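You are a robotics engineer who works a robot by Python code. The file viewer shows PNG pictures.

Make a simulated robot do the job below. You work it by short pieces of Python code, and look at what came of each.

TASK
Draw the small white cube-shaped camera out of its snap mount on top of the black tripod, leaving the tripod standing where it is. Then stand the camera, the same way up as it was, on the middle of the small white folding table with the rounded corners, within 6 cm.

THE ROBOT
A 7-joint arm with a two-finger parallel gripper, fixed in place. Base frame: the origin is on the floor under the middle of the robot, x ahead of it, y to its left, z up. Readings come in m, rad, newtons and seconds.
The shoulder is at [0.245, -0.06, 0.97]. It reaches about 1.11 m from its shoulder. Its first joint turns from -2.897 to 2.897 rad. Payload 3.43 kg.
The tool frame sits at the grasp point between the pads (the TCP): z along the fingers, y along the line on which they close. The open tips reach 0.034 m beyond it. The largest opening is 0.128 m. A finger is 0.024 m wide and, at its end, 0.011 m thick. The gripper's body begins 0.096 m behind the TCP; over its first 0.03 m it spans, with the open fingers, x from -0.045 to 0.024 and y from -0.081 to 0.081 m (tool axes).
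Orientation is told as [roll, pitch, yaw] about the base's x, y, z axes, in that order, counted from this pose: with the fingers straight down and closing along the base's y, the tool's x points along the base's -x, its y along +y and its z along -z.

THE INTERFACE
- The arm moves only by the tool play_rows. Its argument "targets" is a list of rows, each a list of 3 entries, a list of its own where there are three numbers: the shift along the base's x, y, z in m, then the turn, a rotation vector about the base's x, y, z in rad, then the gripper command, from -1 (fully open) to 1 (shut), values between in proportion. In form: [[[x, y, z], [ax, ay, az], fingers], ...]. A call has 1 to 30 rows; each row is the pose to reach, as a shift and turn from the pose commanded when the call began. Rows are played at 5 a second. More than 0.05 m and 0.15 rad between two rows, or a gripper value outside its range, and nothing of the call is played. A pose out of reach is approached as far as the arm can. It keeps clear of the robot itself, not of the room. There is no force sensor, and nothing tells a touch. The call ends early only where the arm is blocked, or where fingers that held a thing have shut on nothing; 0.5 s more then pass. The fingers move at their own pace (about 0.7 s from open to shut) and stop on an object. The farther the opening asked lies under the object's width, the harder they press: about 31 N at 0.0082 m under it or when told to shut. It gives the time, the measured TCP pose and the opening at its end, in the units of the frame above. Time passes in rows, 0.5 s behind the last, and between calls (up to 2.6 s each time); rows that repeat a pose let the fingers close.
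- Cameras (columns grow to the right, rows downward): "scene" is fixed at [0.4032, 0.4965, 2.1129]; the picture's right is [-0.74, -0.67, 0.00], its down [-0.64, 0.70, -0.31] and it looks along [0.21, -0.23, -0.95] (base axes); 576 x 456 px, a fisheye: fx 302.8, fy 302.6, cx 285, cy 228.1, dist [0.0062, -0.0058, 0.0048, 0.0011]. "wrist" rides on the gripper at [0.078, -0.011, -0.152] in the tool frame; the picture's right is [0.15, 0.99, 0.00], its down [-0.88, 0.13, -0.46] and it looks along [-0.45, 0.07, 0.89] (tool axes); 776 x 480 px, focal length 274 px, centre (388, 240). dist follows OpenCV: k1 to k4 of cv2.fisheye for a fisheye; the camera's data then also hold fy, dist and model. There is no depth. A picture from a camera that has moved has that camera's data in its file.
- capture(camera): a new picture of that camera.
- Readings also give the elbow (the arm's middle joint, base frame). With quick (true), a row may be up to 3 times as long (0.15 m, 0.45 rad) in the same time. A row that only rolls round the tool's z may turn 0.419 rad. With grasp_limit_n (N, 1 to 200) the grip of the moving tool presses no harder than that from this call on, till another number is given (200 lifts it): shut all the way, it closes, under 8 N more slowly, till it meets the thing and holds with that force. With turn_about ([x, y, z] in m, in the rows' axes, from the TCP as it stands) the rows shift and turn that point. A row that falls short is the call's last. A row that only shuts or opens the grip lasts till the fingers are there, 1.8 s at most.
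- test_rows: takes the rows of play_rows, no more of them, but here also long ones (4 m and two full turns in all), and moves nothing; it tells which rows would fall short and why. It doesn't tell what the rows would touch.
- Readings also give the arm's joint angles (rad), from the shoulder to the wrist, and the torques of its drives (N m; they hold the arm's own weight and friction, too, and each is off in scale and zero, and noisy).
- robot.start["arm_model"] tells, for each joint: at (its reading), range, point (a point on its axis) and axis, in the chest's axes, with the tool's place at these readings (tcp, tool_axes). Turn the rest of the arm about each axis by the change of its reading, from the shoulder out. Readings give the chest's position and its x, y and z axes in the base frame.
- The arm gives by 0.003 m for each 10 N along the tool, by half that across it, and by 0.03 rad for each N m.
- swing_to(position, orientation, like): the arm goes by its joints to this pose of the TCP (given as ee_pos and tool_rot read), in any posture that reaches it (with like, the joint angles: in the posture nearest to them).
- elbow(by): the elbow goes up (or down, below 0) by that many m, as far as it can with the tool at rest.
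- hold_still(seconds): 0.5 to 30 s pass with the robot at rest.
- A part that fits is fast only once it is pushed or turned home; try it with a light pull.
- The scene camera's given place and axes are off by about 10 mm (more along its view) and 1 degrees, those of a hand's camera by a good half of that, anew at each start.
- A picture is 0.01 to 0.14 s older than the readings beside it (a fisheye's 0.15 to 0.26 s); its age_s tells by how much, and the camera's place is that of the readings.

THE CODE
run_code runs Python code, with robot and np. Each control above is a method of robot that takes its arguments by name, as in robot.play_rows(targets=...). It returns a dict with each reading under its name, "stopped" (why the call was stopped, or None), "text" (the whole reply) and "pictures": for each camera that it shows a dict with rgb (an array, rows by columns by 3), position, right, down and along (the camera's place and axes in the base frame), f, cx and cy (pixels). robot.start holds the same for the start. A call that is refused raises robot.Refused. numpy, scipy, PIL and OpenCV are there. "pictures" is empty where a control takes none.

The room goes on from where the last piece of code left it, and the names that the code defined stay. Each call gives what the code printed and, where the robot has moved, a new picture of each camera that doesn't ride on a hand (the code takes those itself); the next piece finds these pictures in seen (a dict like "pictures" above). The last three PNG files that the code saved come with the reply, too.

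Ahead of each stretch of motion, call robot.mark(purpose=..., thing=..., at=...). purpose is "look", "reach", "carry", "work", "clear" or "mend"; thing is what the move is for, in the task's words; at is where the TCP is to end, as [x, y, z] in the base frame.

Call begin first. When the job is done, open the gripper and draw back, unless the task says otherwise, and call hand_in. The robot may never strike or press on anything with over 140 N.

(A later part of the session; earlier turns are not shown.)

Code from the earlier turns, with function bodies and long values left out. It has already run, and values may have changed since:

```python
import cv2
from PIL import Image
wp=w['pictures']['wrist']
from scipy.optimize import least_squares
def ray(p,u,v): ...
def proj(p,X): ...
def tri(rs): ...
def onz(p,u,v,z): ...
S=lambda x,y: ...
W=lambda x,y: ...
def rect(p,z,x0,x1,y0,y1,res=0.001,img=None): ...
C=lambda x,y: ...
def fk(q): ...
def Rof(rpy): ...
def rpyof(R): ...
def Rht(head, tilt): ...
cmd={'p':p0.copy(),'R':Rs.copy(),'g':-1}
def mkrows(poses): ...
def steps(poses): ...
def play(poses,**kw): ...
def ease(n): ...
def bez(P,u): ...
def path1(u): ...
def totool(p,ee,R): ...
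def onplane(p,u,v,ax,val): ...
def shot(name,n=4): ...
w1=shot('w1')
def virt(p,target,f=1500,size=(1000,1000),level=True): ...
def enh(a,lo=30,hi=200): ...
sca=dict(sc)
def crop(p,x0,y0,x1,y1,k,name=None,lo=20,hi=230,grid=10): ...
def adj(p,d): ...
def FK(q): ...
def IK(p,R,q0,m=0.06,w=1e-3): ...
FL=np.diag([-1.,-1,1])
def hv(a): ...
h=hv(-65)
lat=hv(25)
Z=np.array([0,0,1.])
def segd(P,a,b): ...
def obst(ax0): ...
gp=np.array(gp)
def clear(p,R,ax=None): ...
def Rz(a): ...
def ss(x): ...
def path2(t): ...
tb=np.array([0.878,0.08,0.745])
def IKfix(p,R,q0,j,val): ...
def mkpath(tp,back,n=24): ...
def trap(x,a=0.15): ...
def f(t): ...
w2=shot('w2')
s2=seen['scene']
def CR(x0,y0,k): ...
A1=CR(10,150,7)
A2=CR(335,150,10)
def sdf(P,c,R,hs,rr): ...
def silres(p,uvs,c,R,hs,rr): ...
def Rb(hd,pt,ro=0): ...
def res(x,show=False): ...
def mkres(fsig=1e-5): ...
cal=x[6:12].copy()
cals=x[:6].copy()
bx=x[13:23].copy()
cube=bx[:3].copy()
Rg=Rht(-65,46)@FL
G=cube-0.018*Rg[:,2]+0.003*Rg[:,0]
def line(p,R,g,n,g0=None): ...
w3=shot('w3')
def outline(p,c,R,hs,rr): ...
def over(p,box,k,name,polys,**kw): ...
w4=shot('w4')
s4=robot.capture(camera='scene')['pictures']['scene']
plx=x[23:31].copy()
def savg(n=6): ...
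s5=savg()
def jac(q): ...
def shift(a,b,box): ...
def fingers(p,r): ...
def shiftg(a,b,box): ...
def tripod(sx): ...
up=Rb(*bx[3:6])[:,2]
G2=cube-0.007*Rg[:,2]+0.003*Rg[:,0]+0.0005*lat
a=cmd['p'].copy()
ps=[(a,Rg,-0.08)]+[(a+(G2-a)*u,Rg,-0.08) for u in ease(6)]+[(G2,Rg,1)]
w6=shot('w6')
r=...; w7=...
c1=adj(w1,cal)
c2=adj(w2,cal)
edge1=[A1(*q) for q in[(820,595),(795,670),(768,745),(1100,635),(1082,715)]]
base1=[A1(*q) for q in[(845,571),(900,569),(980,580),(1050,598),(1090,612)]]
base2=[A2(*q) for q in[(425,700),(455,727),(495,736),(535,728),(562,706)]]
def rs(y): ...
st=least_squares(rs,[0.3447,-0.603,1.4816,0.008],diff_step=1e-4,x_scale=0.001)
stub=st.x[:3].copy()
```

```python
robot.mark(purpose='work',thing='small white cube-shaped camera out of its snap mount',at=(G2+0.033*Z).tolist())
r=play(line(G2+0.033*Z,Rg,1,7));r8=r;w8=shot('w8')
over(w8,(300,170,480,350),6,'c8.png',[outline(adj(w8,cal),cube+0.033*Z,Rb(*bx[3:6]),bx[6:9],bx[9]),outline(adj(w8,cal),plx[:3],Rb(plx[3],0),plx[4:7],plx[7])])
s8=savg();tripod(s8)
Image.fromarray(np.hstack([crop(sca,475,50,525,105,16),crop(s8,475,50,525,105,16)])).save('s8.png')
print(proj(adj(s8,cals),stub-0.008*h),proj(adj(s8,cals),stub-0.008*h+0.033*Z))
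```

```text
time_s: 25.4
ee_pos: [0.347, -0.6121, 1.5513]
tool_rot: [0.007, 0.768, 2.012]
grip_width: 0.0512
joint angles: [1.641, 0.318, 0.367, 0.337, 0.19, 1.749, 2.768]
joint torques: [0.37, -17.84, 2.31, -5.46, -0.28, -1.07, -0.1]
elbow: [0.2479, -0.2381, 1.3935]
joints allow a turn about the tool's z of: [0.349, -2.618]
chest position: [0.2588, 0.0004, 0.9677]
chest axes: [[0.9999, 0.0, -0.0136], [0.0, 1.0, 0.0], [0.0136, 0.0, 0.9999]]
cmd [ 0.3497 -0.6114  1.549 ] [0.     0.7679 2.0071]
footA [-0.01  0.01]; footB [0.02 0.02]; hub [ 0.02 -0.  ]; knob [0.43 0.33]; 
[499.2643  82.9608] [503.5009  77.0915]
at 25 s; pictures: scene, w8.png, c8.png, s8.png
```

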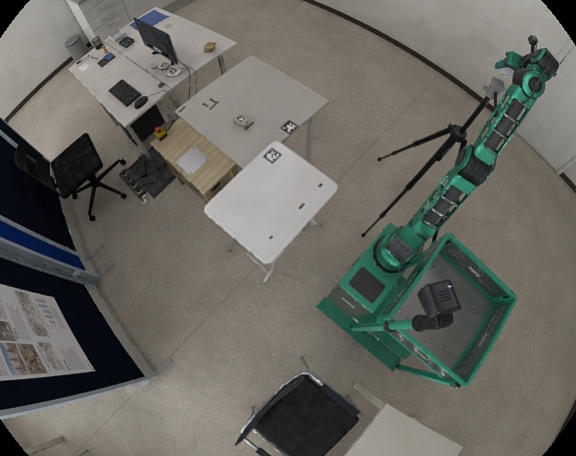

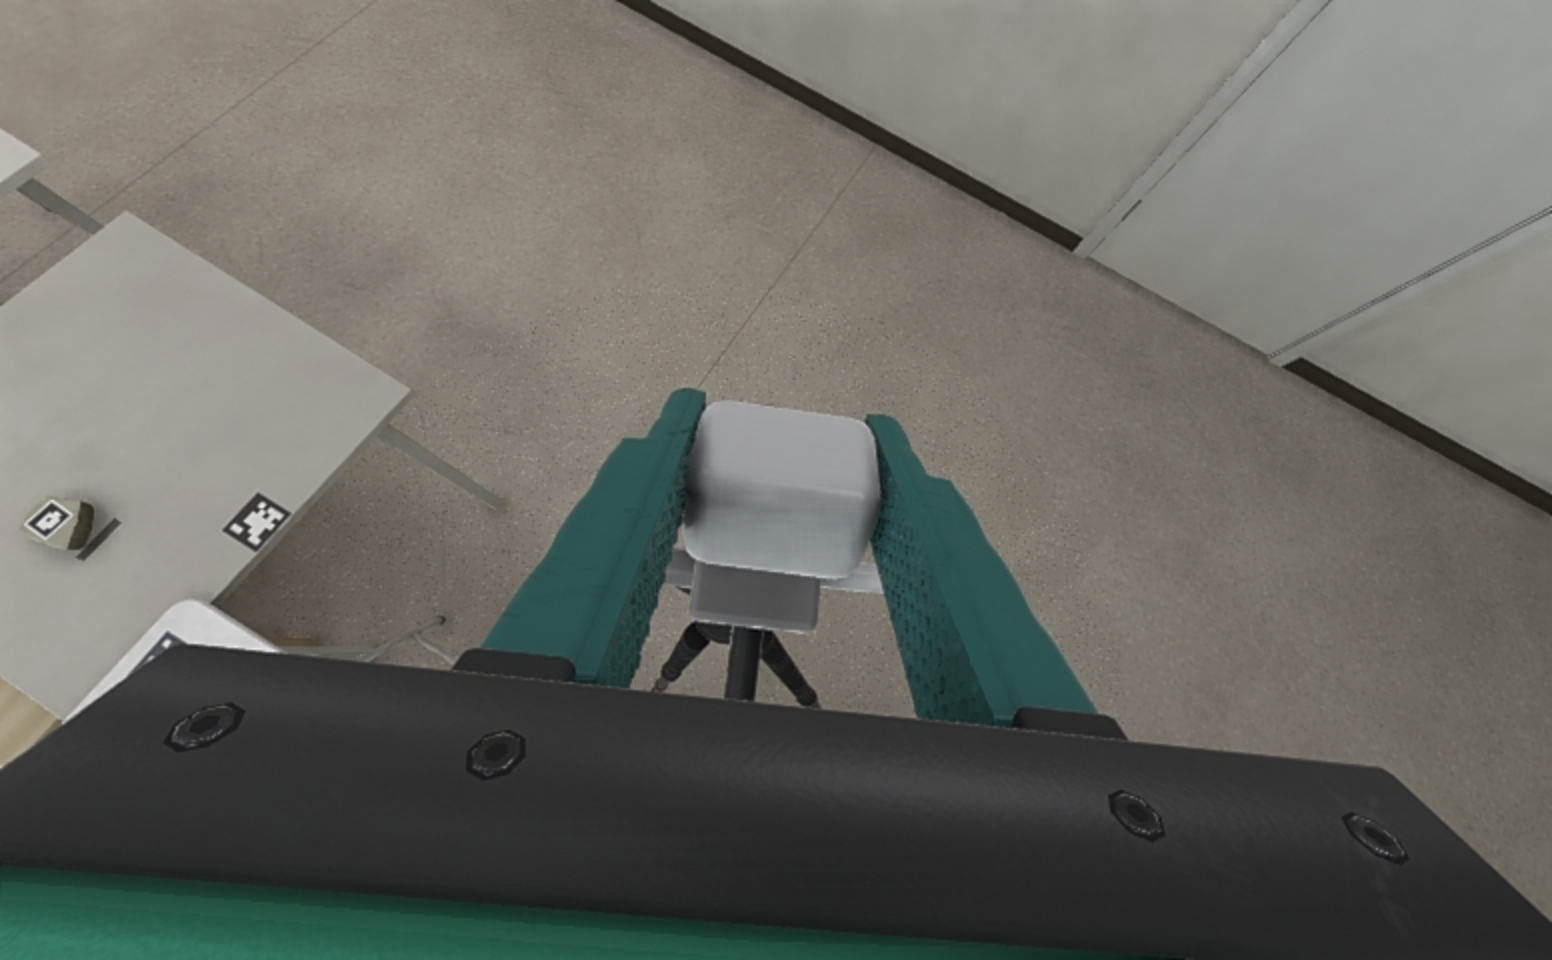

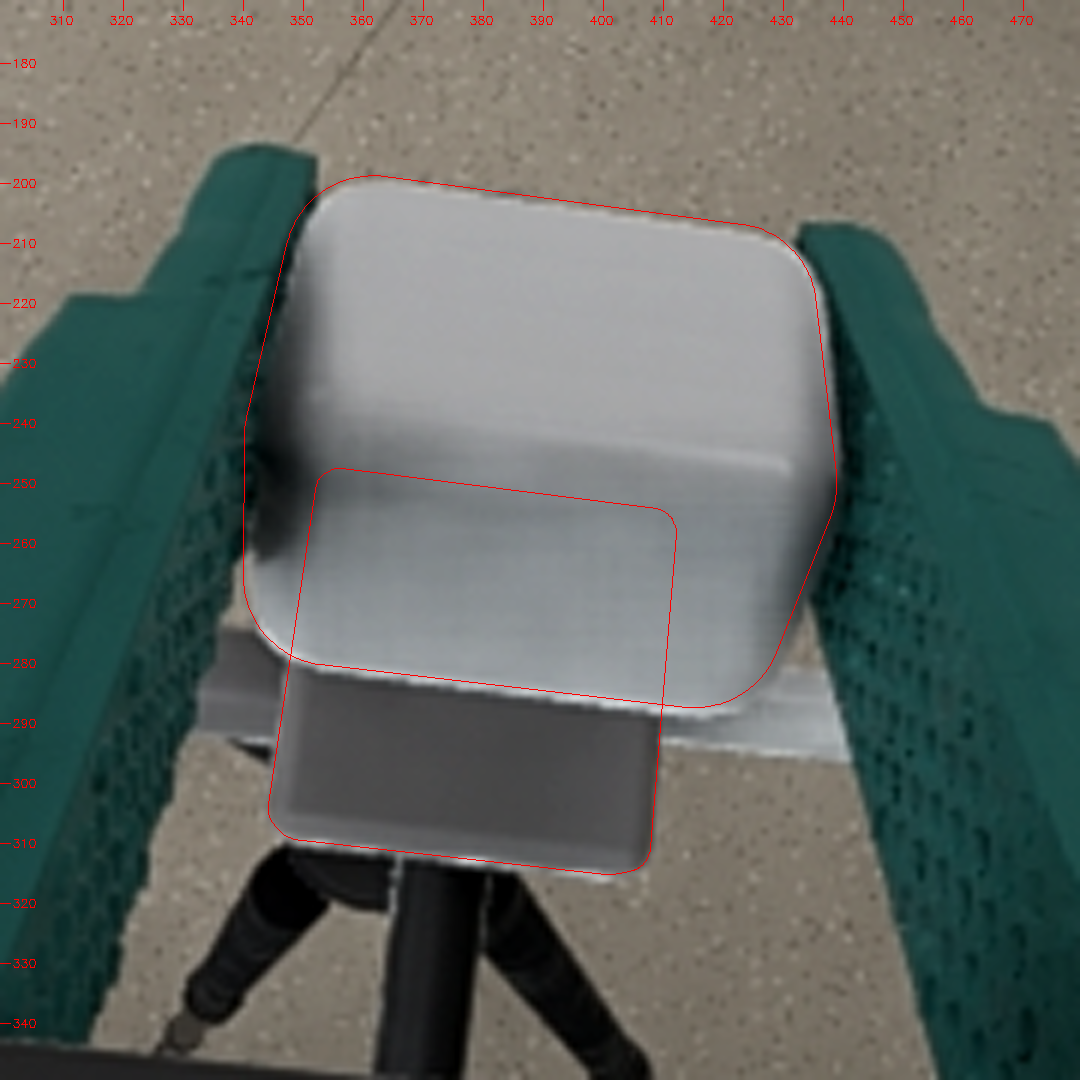

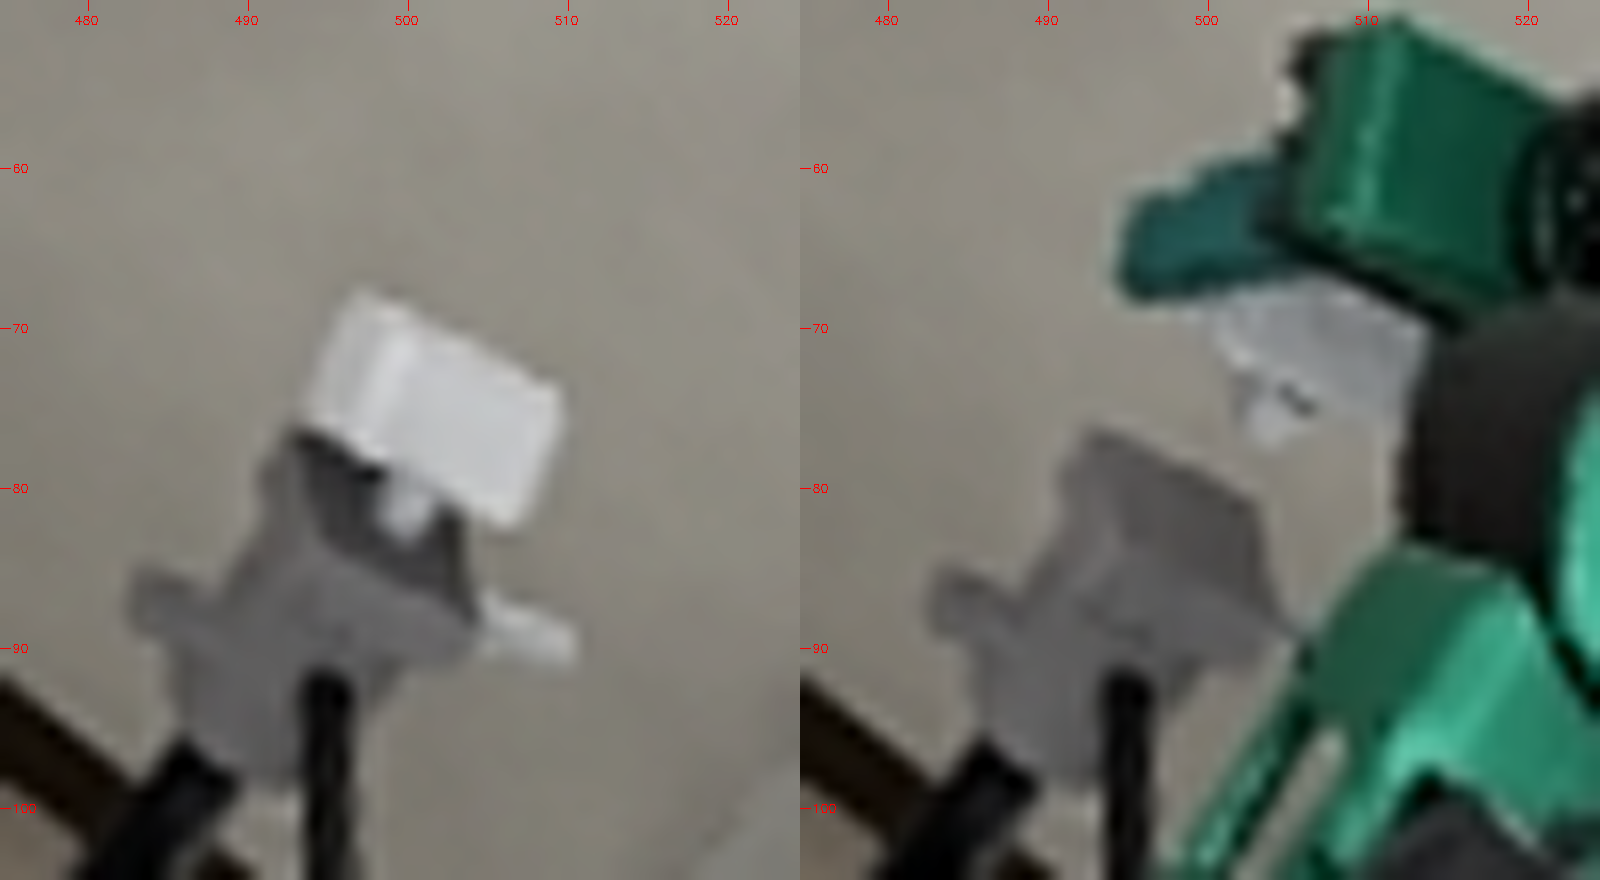

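```python
a=rect(adj(sca,cals),0.718,0.5,1.3,-0.35,0.5);b=rect(adj(wp,cal),0.718,0.5,1.3,-0.35,0.5)
Image.fromarray(np.hstack([a,b])).save('t.png')
hov=np.array([0.876,0.075,0.805]);A=cmd['p'].copy()
ctrl=[A,A+[0.27,0.09,-0.01],hov+[-0.03,-0.06,0.36],hov]
uu=np.linspace(0,1,400);PP=np.array([bez(ctrl,u) for u in uu]);sl=np.r_[0,np.cumsum(np.linalg.norm(np.diff(PP,axis=0),axis=1))];print(sl[-1])
HD=28
def fc(t):
    s_=trap(t,0.125);u=np.interp(s_*sl[-1],sl,uu)
    return bez(ctrl,u),Rht(-65+(HD+65)*(1-(1-s_)**1.5),46)@FL,1
ps=[fc(t) for t in np.arange(1,31)/30]
print(steps(ps),robot.test_rows(targets=mkrows(ps))['text'])
ax1=np.array([stub[0],stub[1],-0.004]);q=np.array(r8['joint angles'])
for p,R,g in ps:
    q,e=IK(p,R,q);P=p+gp@R.T
    print(p.round(3),q.round(2),round(e,4),round(min(segd(P,a,b).min()-rr for k,(a,b,rr) in obst(ax1).items() if k!='cube'),3))
```

```text
1.2108777537557525
(np.float64(0.046127102266171324), 0.08799042514925083) every row is in reach
[ 0.355 -0.609  1.549] [1.64 0.31 0.38 0.36 0.2  1.74 2.76] 0.0 0.041
[ 0.373 -0.603  1.547] [1.63 0.28 0.41 0.41 0.23 1.71 2.73] 0.0 0.031
[ 0.4   -0.589  1.543] [1.65 0.24 0.49 0.5  0.3  1.67 2.67] 0.0 0.015
[ 0.435 -0.568  1.533] [1.7  0.18 0.64 0.62 0.45 1.61 2.53] 0.0 0.013
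[ 0.471 -0.541  1.52 ] [1.75 0.15 0.8  0.7  0.68 1.57 2.33] 0.0 0.039
[ 0.503 -0.513  1.503] [1.77 0.13 0.96 0.75 0.95 1.52 2.09] 0.0 0.073
[ 0.533 -0.483  1.485] [1.77 0.14 1.12 0.76 1.24 1.46 1.84] 0.0 0.1
[ 0.561 -0.453  1.465] [2.08 0.2  1.71 0.85 1.41 1.26 1.78] 0.0 0.13
[ 0.587 -0.422  1.443] [2.23 0.31 2.13 1.02 1.41 1.07 1.9 ] 0.0 0.158
[ 0.612 -0.39   1.419] [2.2  0.4  2.3  1.16 1.41 0.95 1.99] 0.0 0.183
[ 0.635 -0.359  1.395] [2.14 0.47 2.39 1.3  1.38 0.86 2.09] 0.0 0.209
[ 0.657 -0.327  1.37 ] [2.07 0.53 2.44 1.42 1.35 0.8  2.19] 0.0 0.23
[ 0.678 -0.296  1.343] [2.   0.58 2.46 1.53 1.3  0.75 2.27] 0.0 0.254
[ 0.698 -0.265  1.315] [1.93 0.63 2.47 1.63 1.26 0.71 2.35] 0.0 0.281
[ 0.717 -0.234  1.287] [1.85 0.66 2.45 1.72 1.21 0.66 2.42] 0.0 0.31
[ 0.735 -0.203  1.257] [1.78 0.69 2.42 1.8  1.16 0.61 2.48] 0.0 0.342
[ 0.752 -0.173  1.227] [1.7  0.71 2.38 1.87 1.11 0.55 2.53] 0.0 0.375
[ 0.768 -0.144  1.195] [1.63 0.73 2.33 1.94 1.06 0.5  2.57] 0.0 0.41
[ 0.783 -0.115  1.162] [1.55 0.75 2.27 2.   1.01 0.43 2.6 ] 0.0 0.447
[ 0.798 -0.087  1.128] [1.46 0.77 2.19 2.05 0.96 0.36 2.63] 0.0 0.484
[ 0.811 -0.061  1.094] [1.37 0.78 2.11 2.09 0.93 0.28 2.64] 0.0 0.52
[ 0.824 -0.035  1.057] [1.28 0.81 2.02 2.13 0.89 0.2  2.65] 0.0 0.547
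[ 0.836 -0.011  1.02 ] [1.18 0.84 1.92 2.15 0.87 0.12 2.64] 0.0 0.573
[0.846 0.012 0.981] [1.09 0.88 1.83 2.17 0.85 0.03 2.63] 0.0 0.597
[0.856 0.032 0.94 ] [ 1.    0.93  1.74  2.19  0.84 -0.06  2.61] 0.0 0.619
[0.864 0.049 0.899] [ 0.92  1.    1.65  2.19  0.83 -0.15  2.57] 0.0 0.638
[0.87  0.063 0.859] [ 0.86  1.06  1.58  2.19  0.82 -0.23  2.54] 0.0 0.654
[0.874 0.07  0.829] [ 0.82  1.11  1.53  2.19  0.8  -0.29  2.51] 0.0 0.665
[0.875 0.074 0.811] [ 0.8   1.14  1.5   2.18  0.8  -0.33  2.49] 0.0 0.671
[0.876 0.075 0.805] [ 0.8   1.15  1.49  2.18  0.79 -0.34  2.48] 0.0 0.673
at 25 s; pictures: scene, t.png
```

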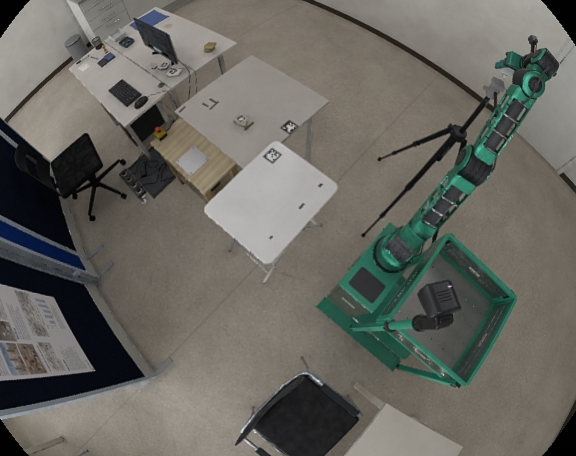

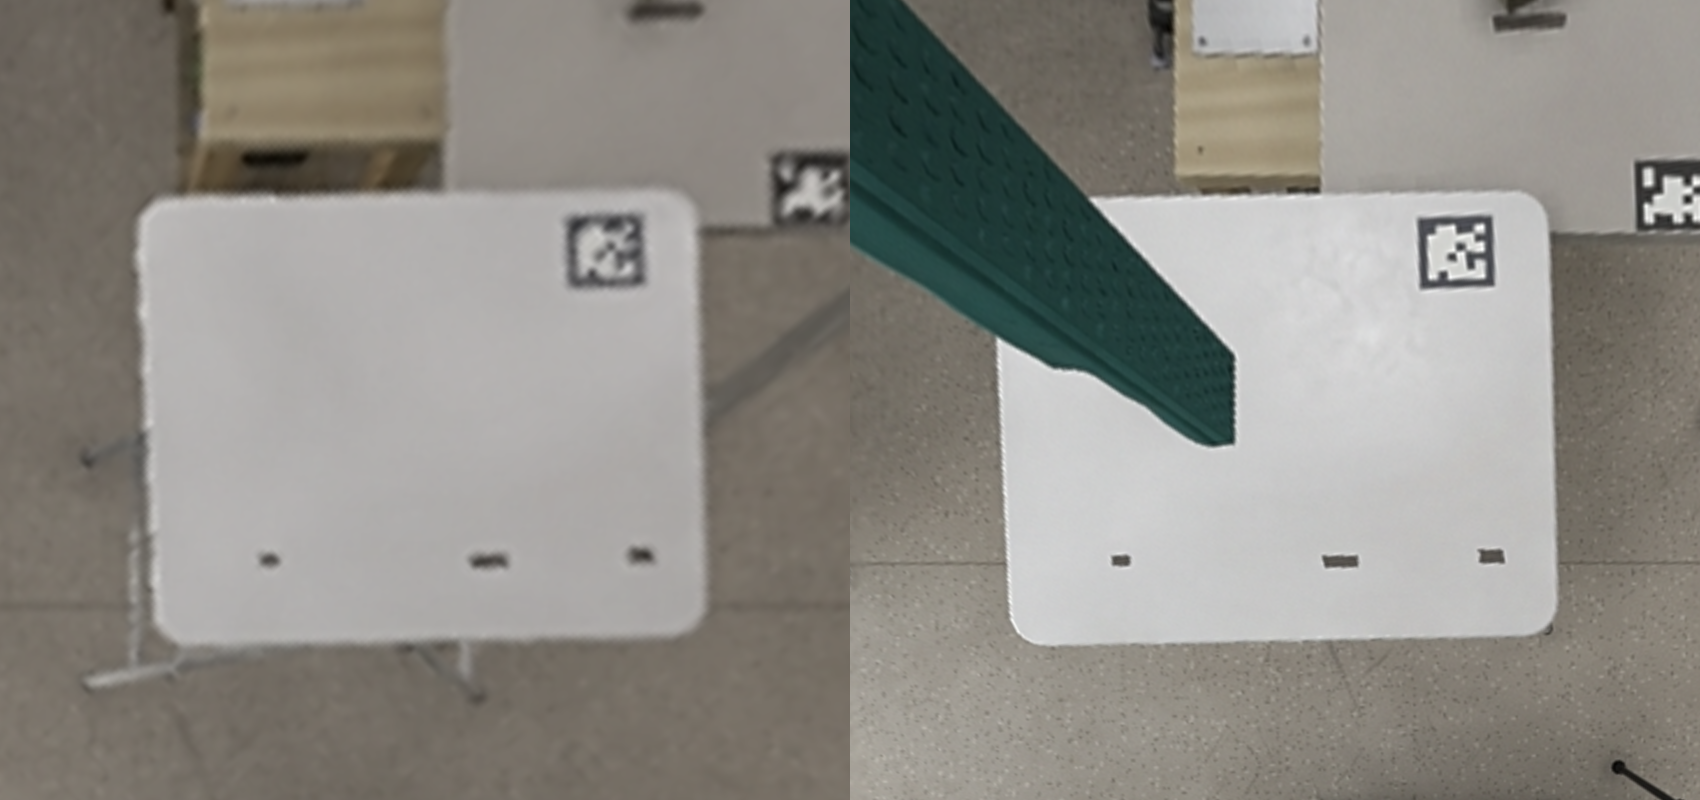

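```python
hov=np.array([0.880,0.072,0.805])
ctrl=[A,A+[0.36,0.07,0.0],hov+[0.0,-0.07,0.36],hov]
PP=np.array([bez(ctrl,u) for u in uu]);sl=np.r_[0,np.cumsum(np.linalg.norm(np.diff(PP,axis=0),axis=1))];print(sl[-1])
rad=lambda p:np.degrees(np.arctan2(p[1]+0.06,p[0]-0.258))
def fc(t):
    s_=trap(t,0.125);u=np.interp(s_*sl[-1],sl,uu);p=bez(ctrl,u)
    return p,Rht(rad(p)+(-65-rad(A))*(1-s_)+(HD-rad(hov))*s_,46)@FL,1
ps=[fc(t) for t in np.arange(1,31)/30]
st_=steps(ps);tx=robot.test_rows(targets=mkrows(ps))['text'];print(st_,tx)
cl=[round(float(min(segd(p+gp@R.T,a,b).min()-rr for k,(a,b,rr) in obst(ax1).items() if k!='cube')),3) for p,R,g in ps];print(cl[:8],[p[2].round(3) for p,R,g in ps[:6]])
if st_[0]<0.05 and st_[1]<0.15 and 'every row' in tx and min(cl)>0.012:
    robot.mark(purpose='carry',thing='small white cube-shaped camera to the middle of the small white folding table',at=[0.880,0.072,0.752])
    r=play(ps);r9=r;w9=shot('w9');s9=savg();tripod(s9)
    crop(s9,240,160,340,240,12,'s9.png')
```

```text
1.2409581250397734
(np.float64(0.04727199761723543), 0.08355096826147777) every row is in reach
[0.041, 0.032, 0.021, 0.027, 0.053, 0.087, 0.111, 0.138] [np.float64(1.549), np.float64(1.548), np.float64(1.546), np.float64(1.54), np.float64(1.529), np.float64(1.515)]
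time_s: 32.5
ee_pos: [0.8777, 0.0727, 0.8076]
tool_rot: [0.008, 0.766, -2.651]
grip_width: 0.0512
joint angles: [0.791, 1.08, 1.424, 2.183, 0.717, -0.328, 2.503]
joint torques: [-0.39, -24.36, 13.48, -4.29, -1.27, -0.76, 0.0]
elbow: [0.5582, -0.3199, 1.1806]
joints allow a turn about the tool's z of: [0.524, -5.585]
chest position: [0.259, 0.0004, 0.9676]
chest axes: [[0.9999, 0.0, -0.0138], [0.0, 1.0, 0.0], [0.0138, 0.0, 0.9999]]
cmd [0.88  0.072 0.805] [ 0.      0.7679 -2.6529]
footA ?; footB [-0.01  0.  ]; hub [ 0.03 -0.02]; knob ?;
at 32 s; pictures: scene, w9.png, s9.png
```

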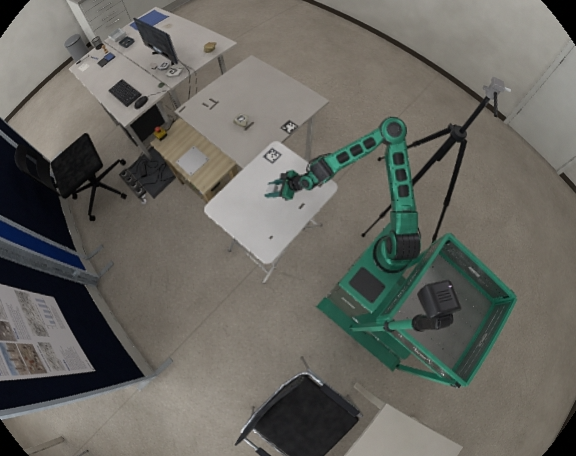

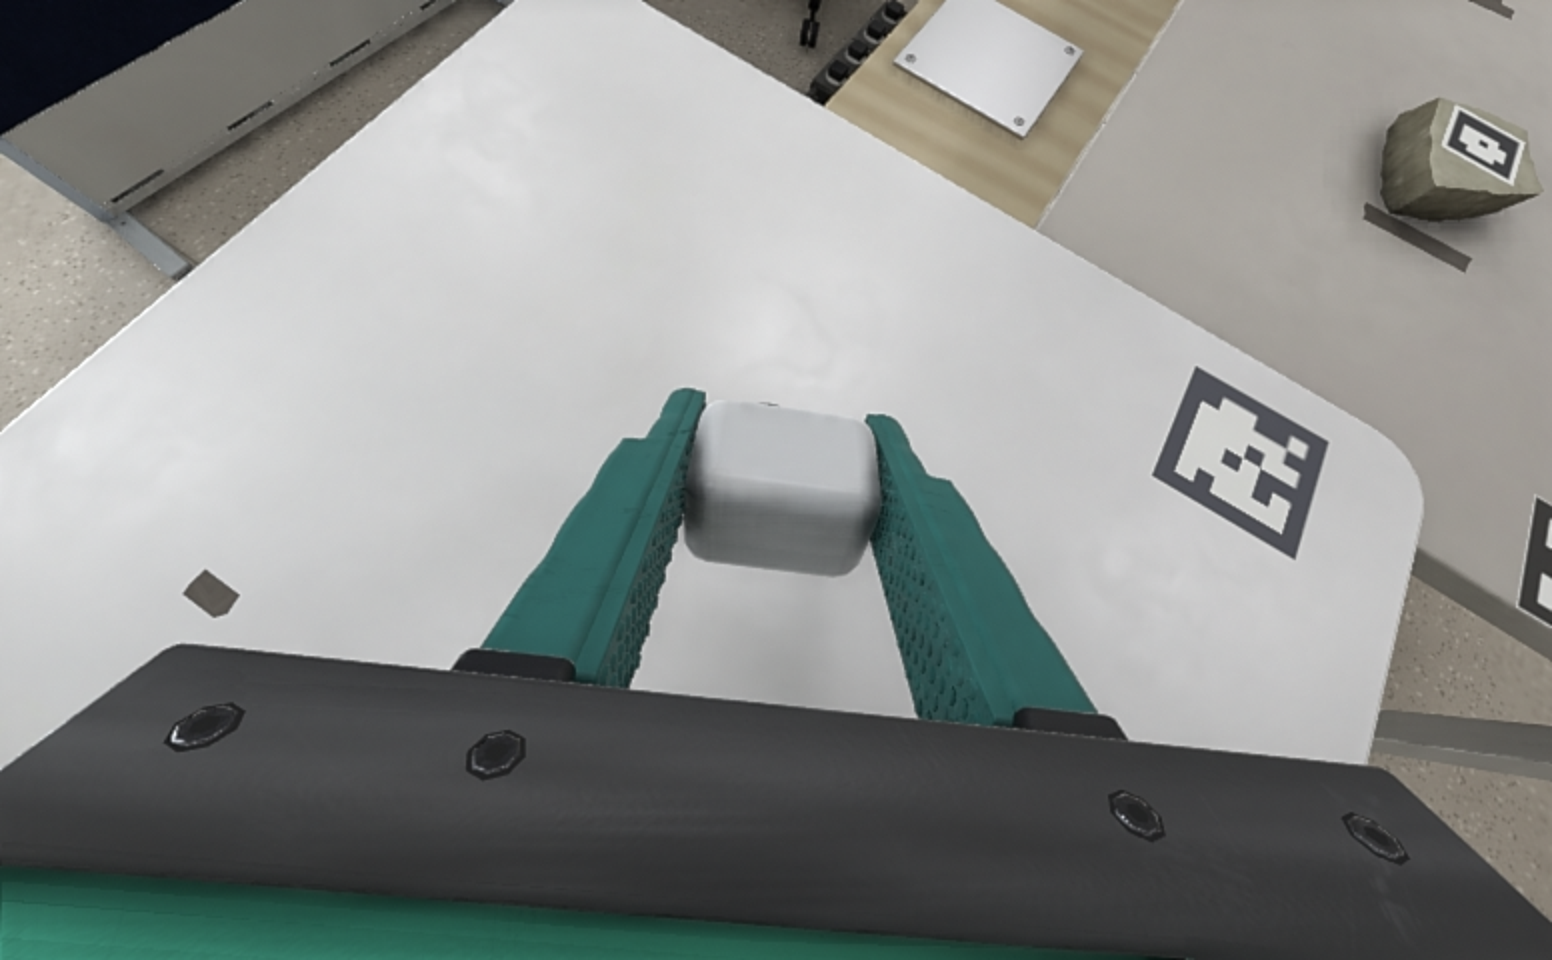

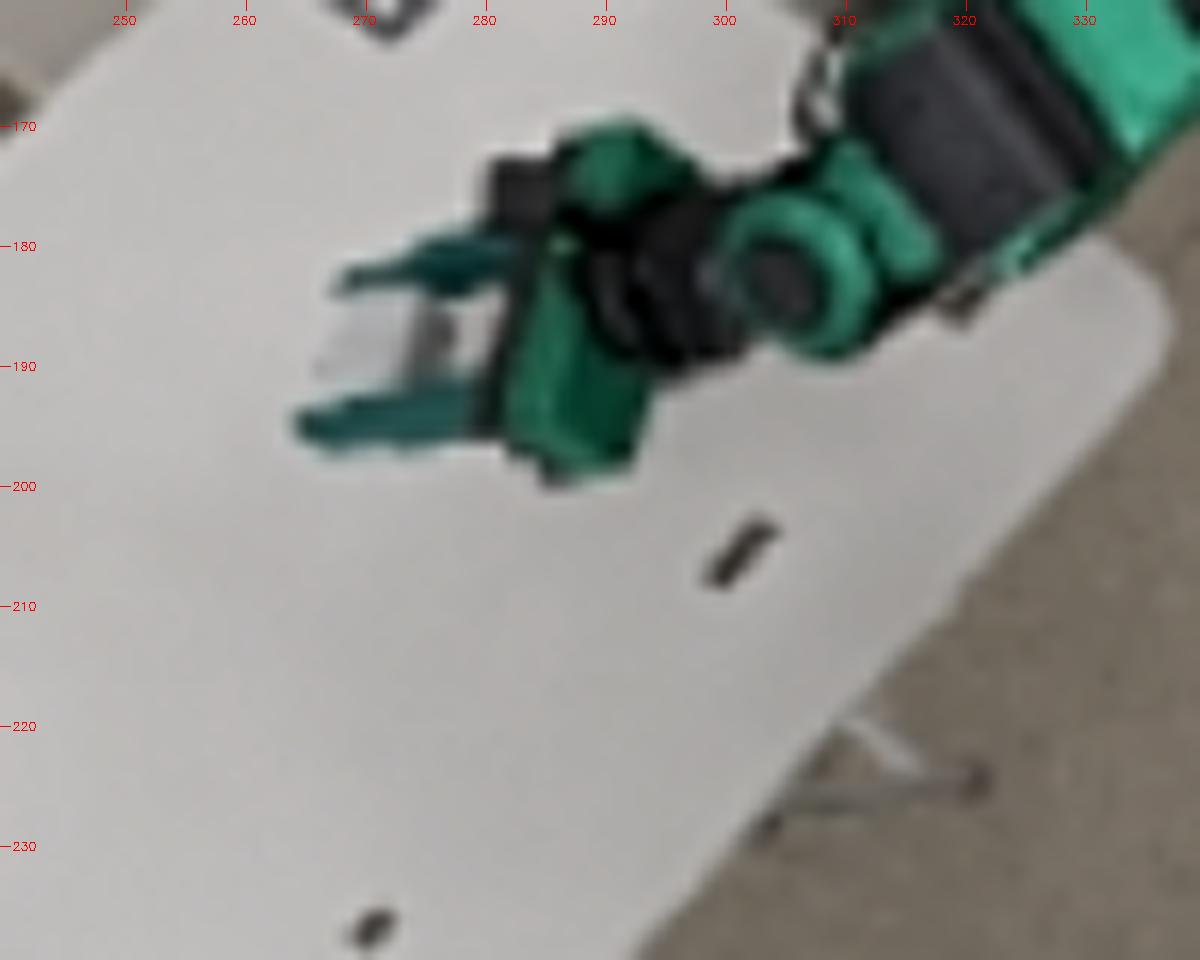

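```python
def sub(p,pts,win=2):
    g=cv2.cvtColor(p['rgb'],cv2.COLOR_RGB2GRAY)
    return cv2.cornerSubPix(g,np.array([W(*q) for q in pts],np.float32).reshape(-1,1,2),(win,win),(-1,-1),(3,50,1e-3))[:,0]
t9=sub(w9,[(1196,367),(1329,441),(1295,558),(1153,474)],3);t0_=sub(wp,[(811,557),(760,553),(764,509),(817,513)],3)
print(t9,t0_)
def blob(p,q,rr):
    u,v=np.round(W(*q)).astype(int);g=p['rgb'][v-rr:v+rr+1,u-rr:u+rr+1].astype(float).mean(2);wt_=np.clip(np.median(g)-g-15,0,None)
    V,U=np.mgrid[v-rr:v+rr+1,u-rr:u+rr+1];return np.array([(U*wt_).sum(),(V*wt_).sum()])/wt_.sum()
m9=blob(w9,(211,593),19);m0=blob(wp,(1101,353),8)
c0=adj(wp,cal);c9=adj(w9,cal)
for a,b in list(zip(t0_,t9))+[(m0,m9)]: print(tri([ray(c0,*a),ray(c9,*b)]))
for z in (0.71,0.715,0.72,0.725,0.73):
    A0=np.array([onz(c0,*a,z) for a in t0_]);A9=np.array([onz(c9,*a,z) for a in t9])
    print(z,np.linalg.norm(A0.mean(0)-onz(c0,*m0,z)).round(4),np.linalg.norm(A9.mean(0)-onz(c9,*m9,z)).round(4),np.linalg.norm(A9-np.roll(A9,1,0),axis=1),np.linalg.norm(A0-np.roll(A0,1,0),axis=1))
print(c9['position']-hov,[adj(w,cal)['position'][2]-z for w,z in((w3,G[2]),(w4,G[2]),(w6,G2[2]),(w7,G2[2]+.007),(w8,G2[2]+.033))],G2[2]-stub[2])
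a=rect(c9,0.72,0.5,1.3,-0.35,0.5);b=rect(c0,0.72,0.5,1.3,-0.35,0.5)
Image.fromarray(np.hstack([a,b])).save('t.png')
Image.fromarray(np.hstack([crop(w6,330,185,450,300,8),crop(w9,330,185,450,300,8)])).save('c9.png')
```

```text
[[597.5942 182.6281]
 [663.8034 220.5695]
 [646.7955 279.3887]
 [575.5169 237.1155]] [[404.7277 277.8124]
 [380.2291 274.9339]
 [382.3855 254.9747]
 [407.7167 257.1972]]
(array([ 1.089 , -0.0653,  0.7109]), [0.001951377753178507, 0.001951377753178696])
(array([ 1.0865, -0.1383,  0.7154]), [0.0020209938643329785, 0.0020209938643331996])
(array([ 1.0175, -0.1416,  0.715 ]), [0.00024081137533534493, 0.00024081137533559394])
(array([ 1.0191, -0.0689,  0.7084]), [0.001104513519600213, 0.0011045135196002752])
(array([0.741 , 0.2343, 0.7143]), [0.0023223782341497187, 0.002322378234149619])
0.71 0.4601 0.4698 [0.0734 0.0777 0.0735 0.0779] [0.0706 0.0727 0.0678 0.0719]
0.715 0.4567 0.4601 [0.0719 0.0761 0.0719 0.0763] [0.0701 0.0721 0.0673 0.0714]
0.72 0.4532 0.4503 [0.0703 0.0745 0.0704 0.0747] [0.0696 0.0716 0.0668 0.0708]
0.725 0.4498 0.4406 [0.0688 0.0728 0.0689 0.0731] [0.069  0.0711 0.0663 0.0703]
0.73 0.4464 0.4308 [0.0673 0.0712 0.0674 0.0714] [0.0685 0.0705 0.0658 0.0698]
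[-0.0452 -0.0086  0.146 ] [np.float64(0.1446074968772848), np.float64(0.1451090092898184), np.float64(0.14453628584222922), np.float64(0.14615096547105288), np.float64(0.14524835346225795)] 0.033808681492642156
at 32 s; pictures: t.png, c9.png
```

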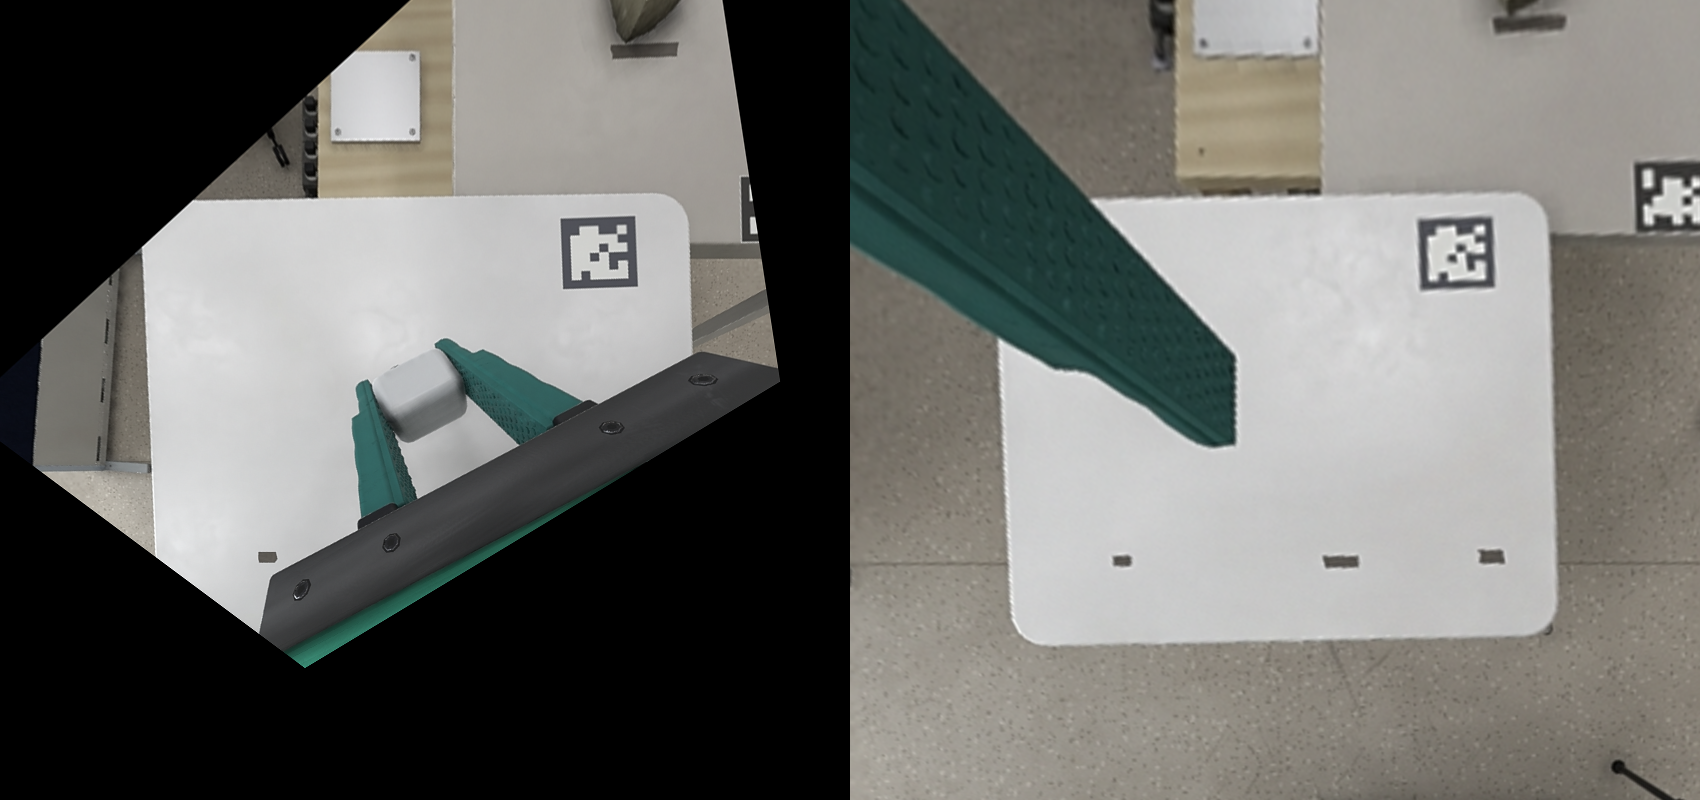

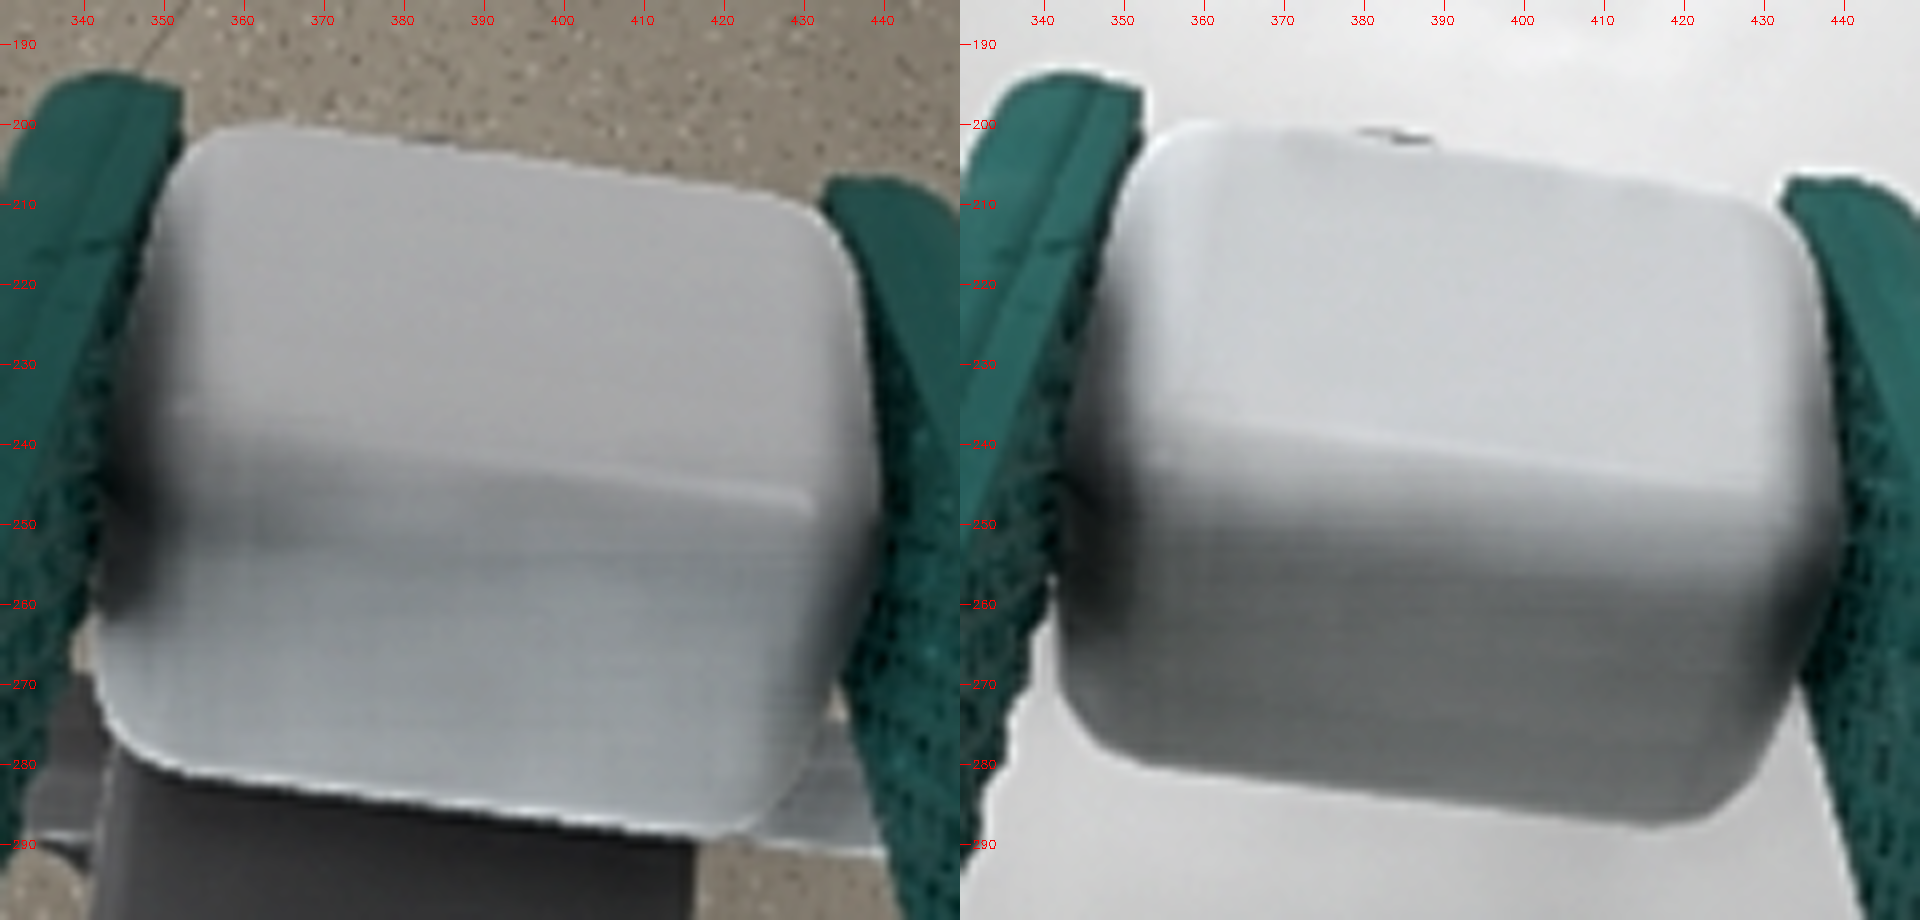

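```python
Rp=cmd['R'].copy();PL=np.array([0.880,0.074,0.7503])
robot.mark(purpose='carry',thing='small white cube-shaped camera to the middle of the small white folding table',at=PL.tolist())
a=cmd['p'].copy()
r=play([(a+(PL-a)*u,Rp,1) for u in (0.08,0.27,0.5,0.7,0.84,0.92,0.97,1.0)]);r10=r;w10=shot('w10')
Image.fromarray(np.hstack([crop(w9,330,185,450,320,7),crop(w10,330,185,450,320,7)])).save('c10.png')
TA=np.array([onz(c9,*a,0.7175) for a in t9]);MA=onz(c9,*m9,0.7175)
c10=adj(w10,cal);print(c10['position'],[proj(c10,X)*2 for X in TA],proj(c10,MA)*2)
print(jac(np.array(r['joint angles']))[2])
```

```text
time_s: 34.7
ee_pos: [0.8785, 0.074, 0.753]
tool_rot: [0.004, 0.769, -2.651]
grip_width: 0.0512
joint angles: [0.757, 1.183, 1.346, 2.18, 0.693, -0.436, 2.436]
joint torques: [-0.51, -24.76, 13.32, -2.06, -1.28, -0.78, -0.05]
elbow: [0.5805, -0.3221, 1.1347]
joints allow a turn about the tool's z of: [0.698, -5.585]
chest position: [0.2589, 0.0004, 0.9676]
chest axes: [[0.9999, 0.0, -0.0138], [0.0, 1.0, 0.0001], [0.0138, -0.0001, 0.9999]]
cmd [0.88   0.074  0.7503] [ 0.      0.7679 -2.6529]
[0.8363 0.0643 0.8958] [array([1306.0135,  308.7061]), array([1472.8465,  401.3442]), array([1444.6408,  545.3386]), array([1261.4703,  439.2952])] [ 38.8826 583.506 ]
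[-0.0018 -0.3585  0.4849 -0.1574 -0.1404 -0.1336  0.    ]
at 35 s; pictures: scene, w10.png, c10.png
```

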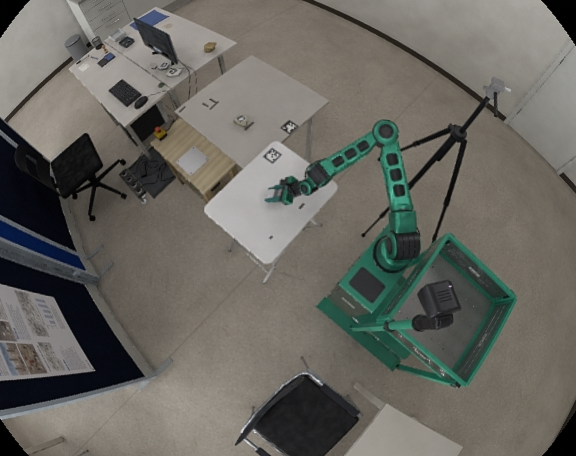

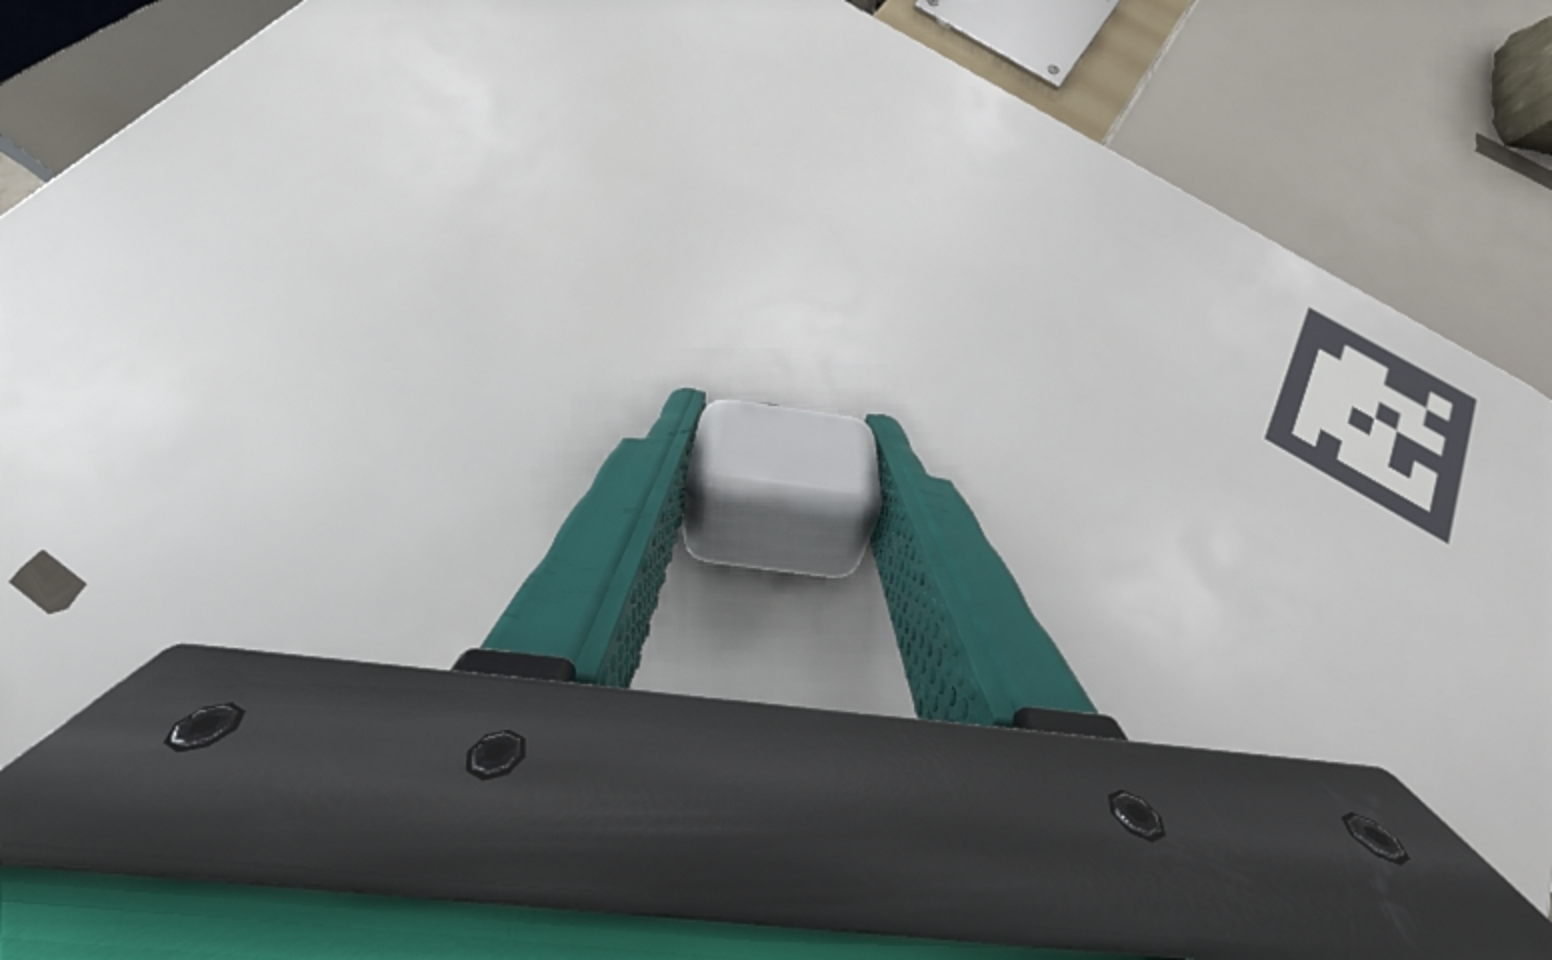

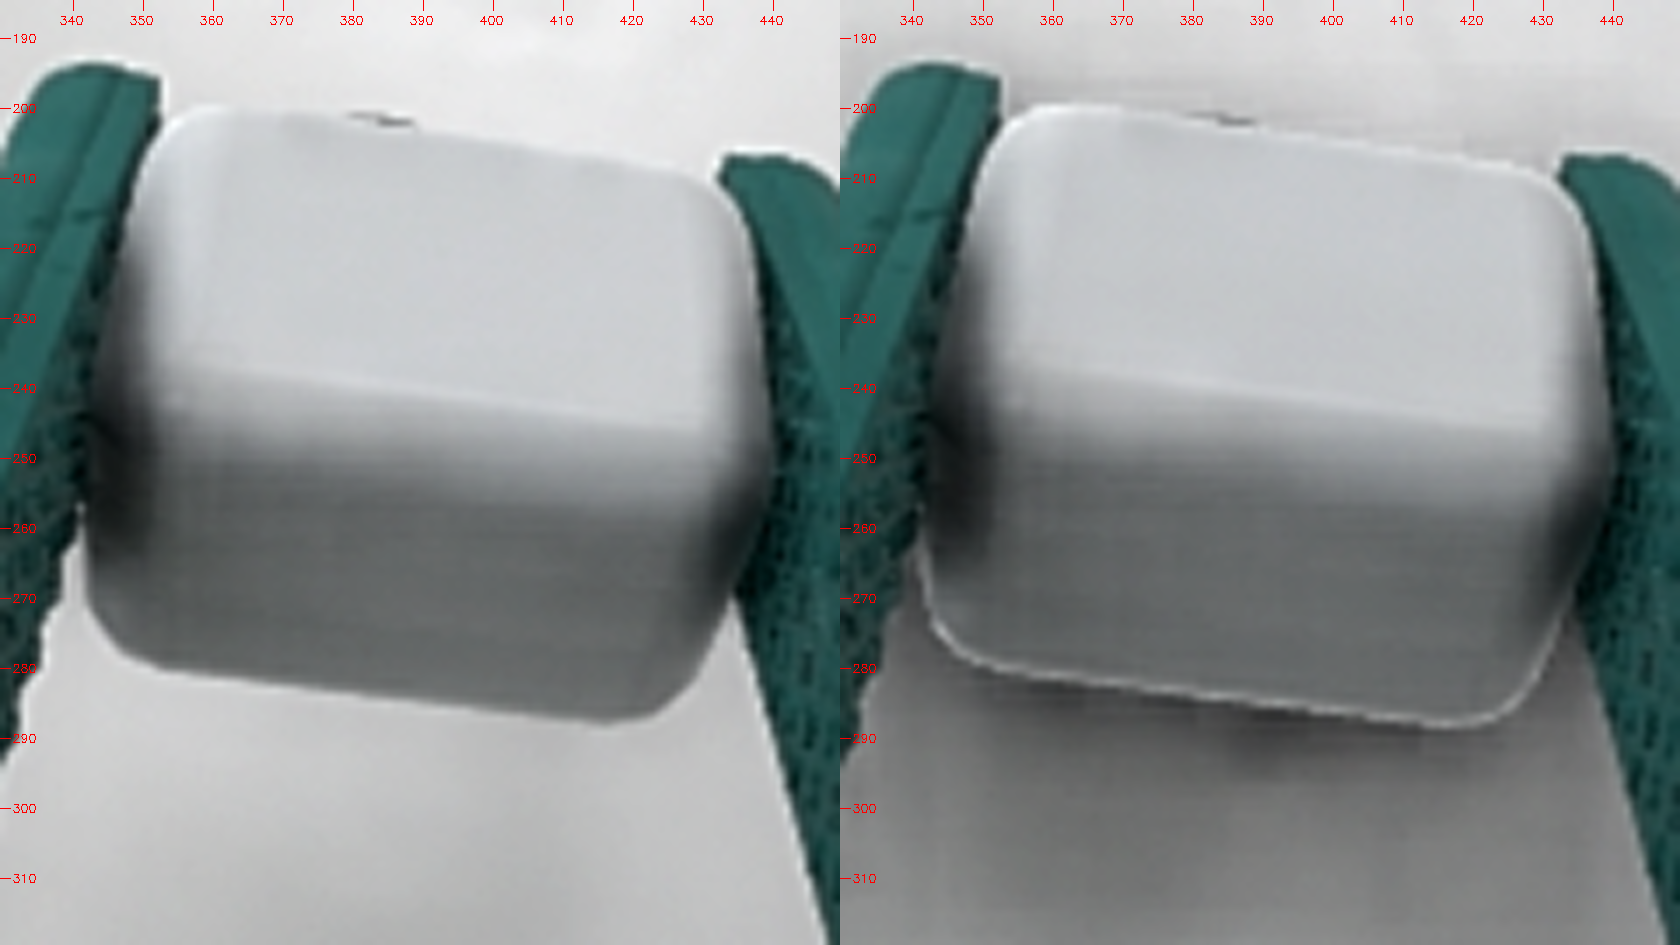

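```python
def height(w):
    c=adj(w,cal)
    t=sub(w,[proj(c,X)*2+[3,-1] for X in TA],4);m=blob(w,proj(c,MA)*2+[9,-1],22)
    H=[]
    for L in (0.455,):
        z=0.7175;d=np.linalg.norm(np.mean([onz(c,*a,z) for a in t],0)-onz(c,*m,z));H.append((c['position'][2]-z)*L/d)
    return H[0],t,m
H10,t10,m10=height(w10);print(t10*2+.5,m10*2+.5)
H9=(c9['position'][2]-0.7175)*0.455/np.linalg.norm(TA.mean(0)-MA)
print(H9,H10,H9-H10,'needed',np.mean([0.1446,0.1451,0.1445,0.1461,0.1452])+0.0338)
```

```text
[[1308.7758  307.0149]
 [1475.8887  399.4795]
 [1447.5281  543.3004]
 [1264.1221  437.5258]] [ 47.6342 582.7238]
0.23342191290959582 0.17833980153773904 0.055082111371856785 needed 0.1789
at 35 s; pictures: none, as the robot has not moved
```

```python
r=play(line(PL-0.002*Z,Rp,1,2));r11=r;w11=shot('w11')
H11,_,_=height(w11);print(H10-H11)
Image.fromarray(np.hstack([crop(w10,330,185,450,320,7),crop(w11,330,185,450,320,7)])).save('c11.png')
```

```text
time_s: 35.2
ee_pos: [0.8784, 0.0739, 0.7528]
tool_rot: [0.002, 0.772, -2.658]
grip_width: 0.0512
joint angles: [0.759, 1.187, 1.344, 2.182, 0.688, -0.44, 2.435]
joint torques: [-0.41, -22.95, 10.63, -0.77, -0.79, 0.24, -0.14]
elbow: [0.5797, -0.325, 1.1313]
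joints allow a turn about the tool's z of: [0.698, -5.585]
chest position: [0.2588, 0.0003, 0.9677]
chest axes: [[0.9999, 0.0, -0.0136], [0.0, 1.0, 0.0001], [0.0136, -0.0001, 0.9999]]
cmd [0.88   0.074  0.7483] [ 0.      0.7679 -2.6529]
0.000442584641516669
at 35 s; pictures: scene, w11.png, c11.png
```

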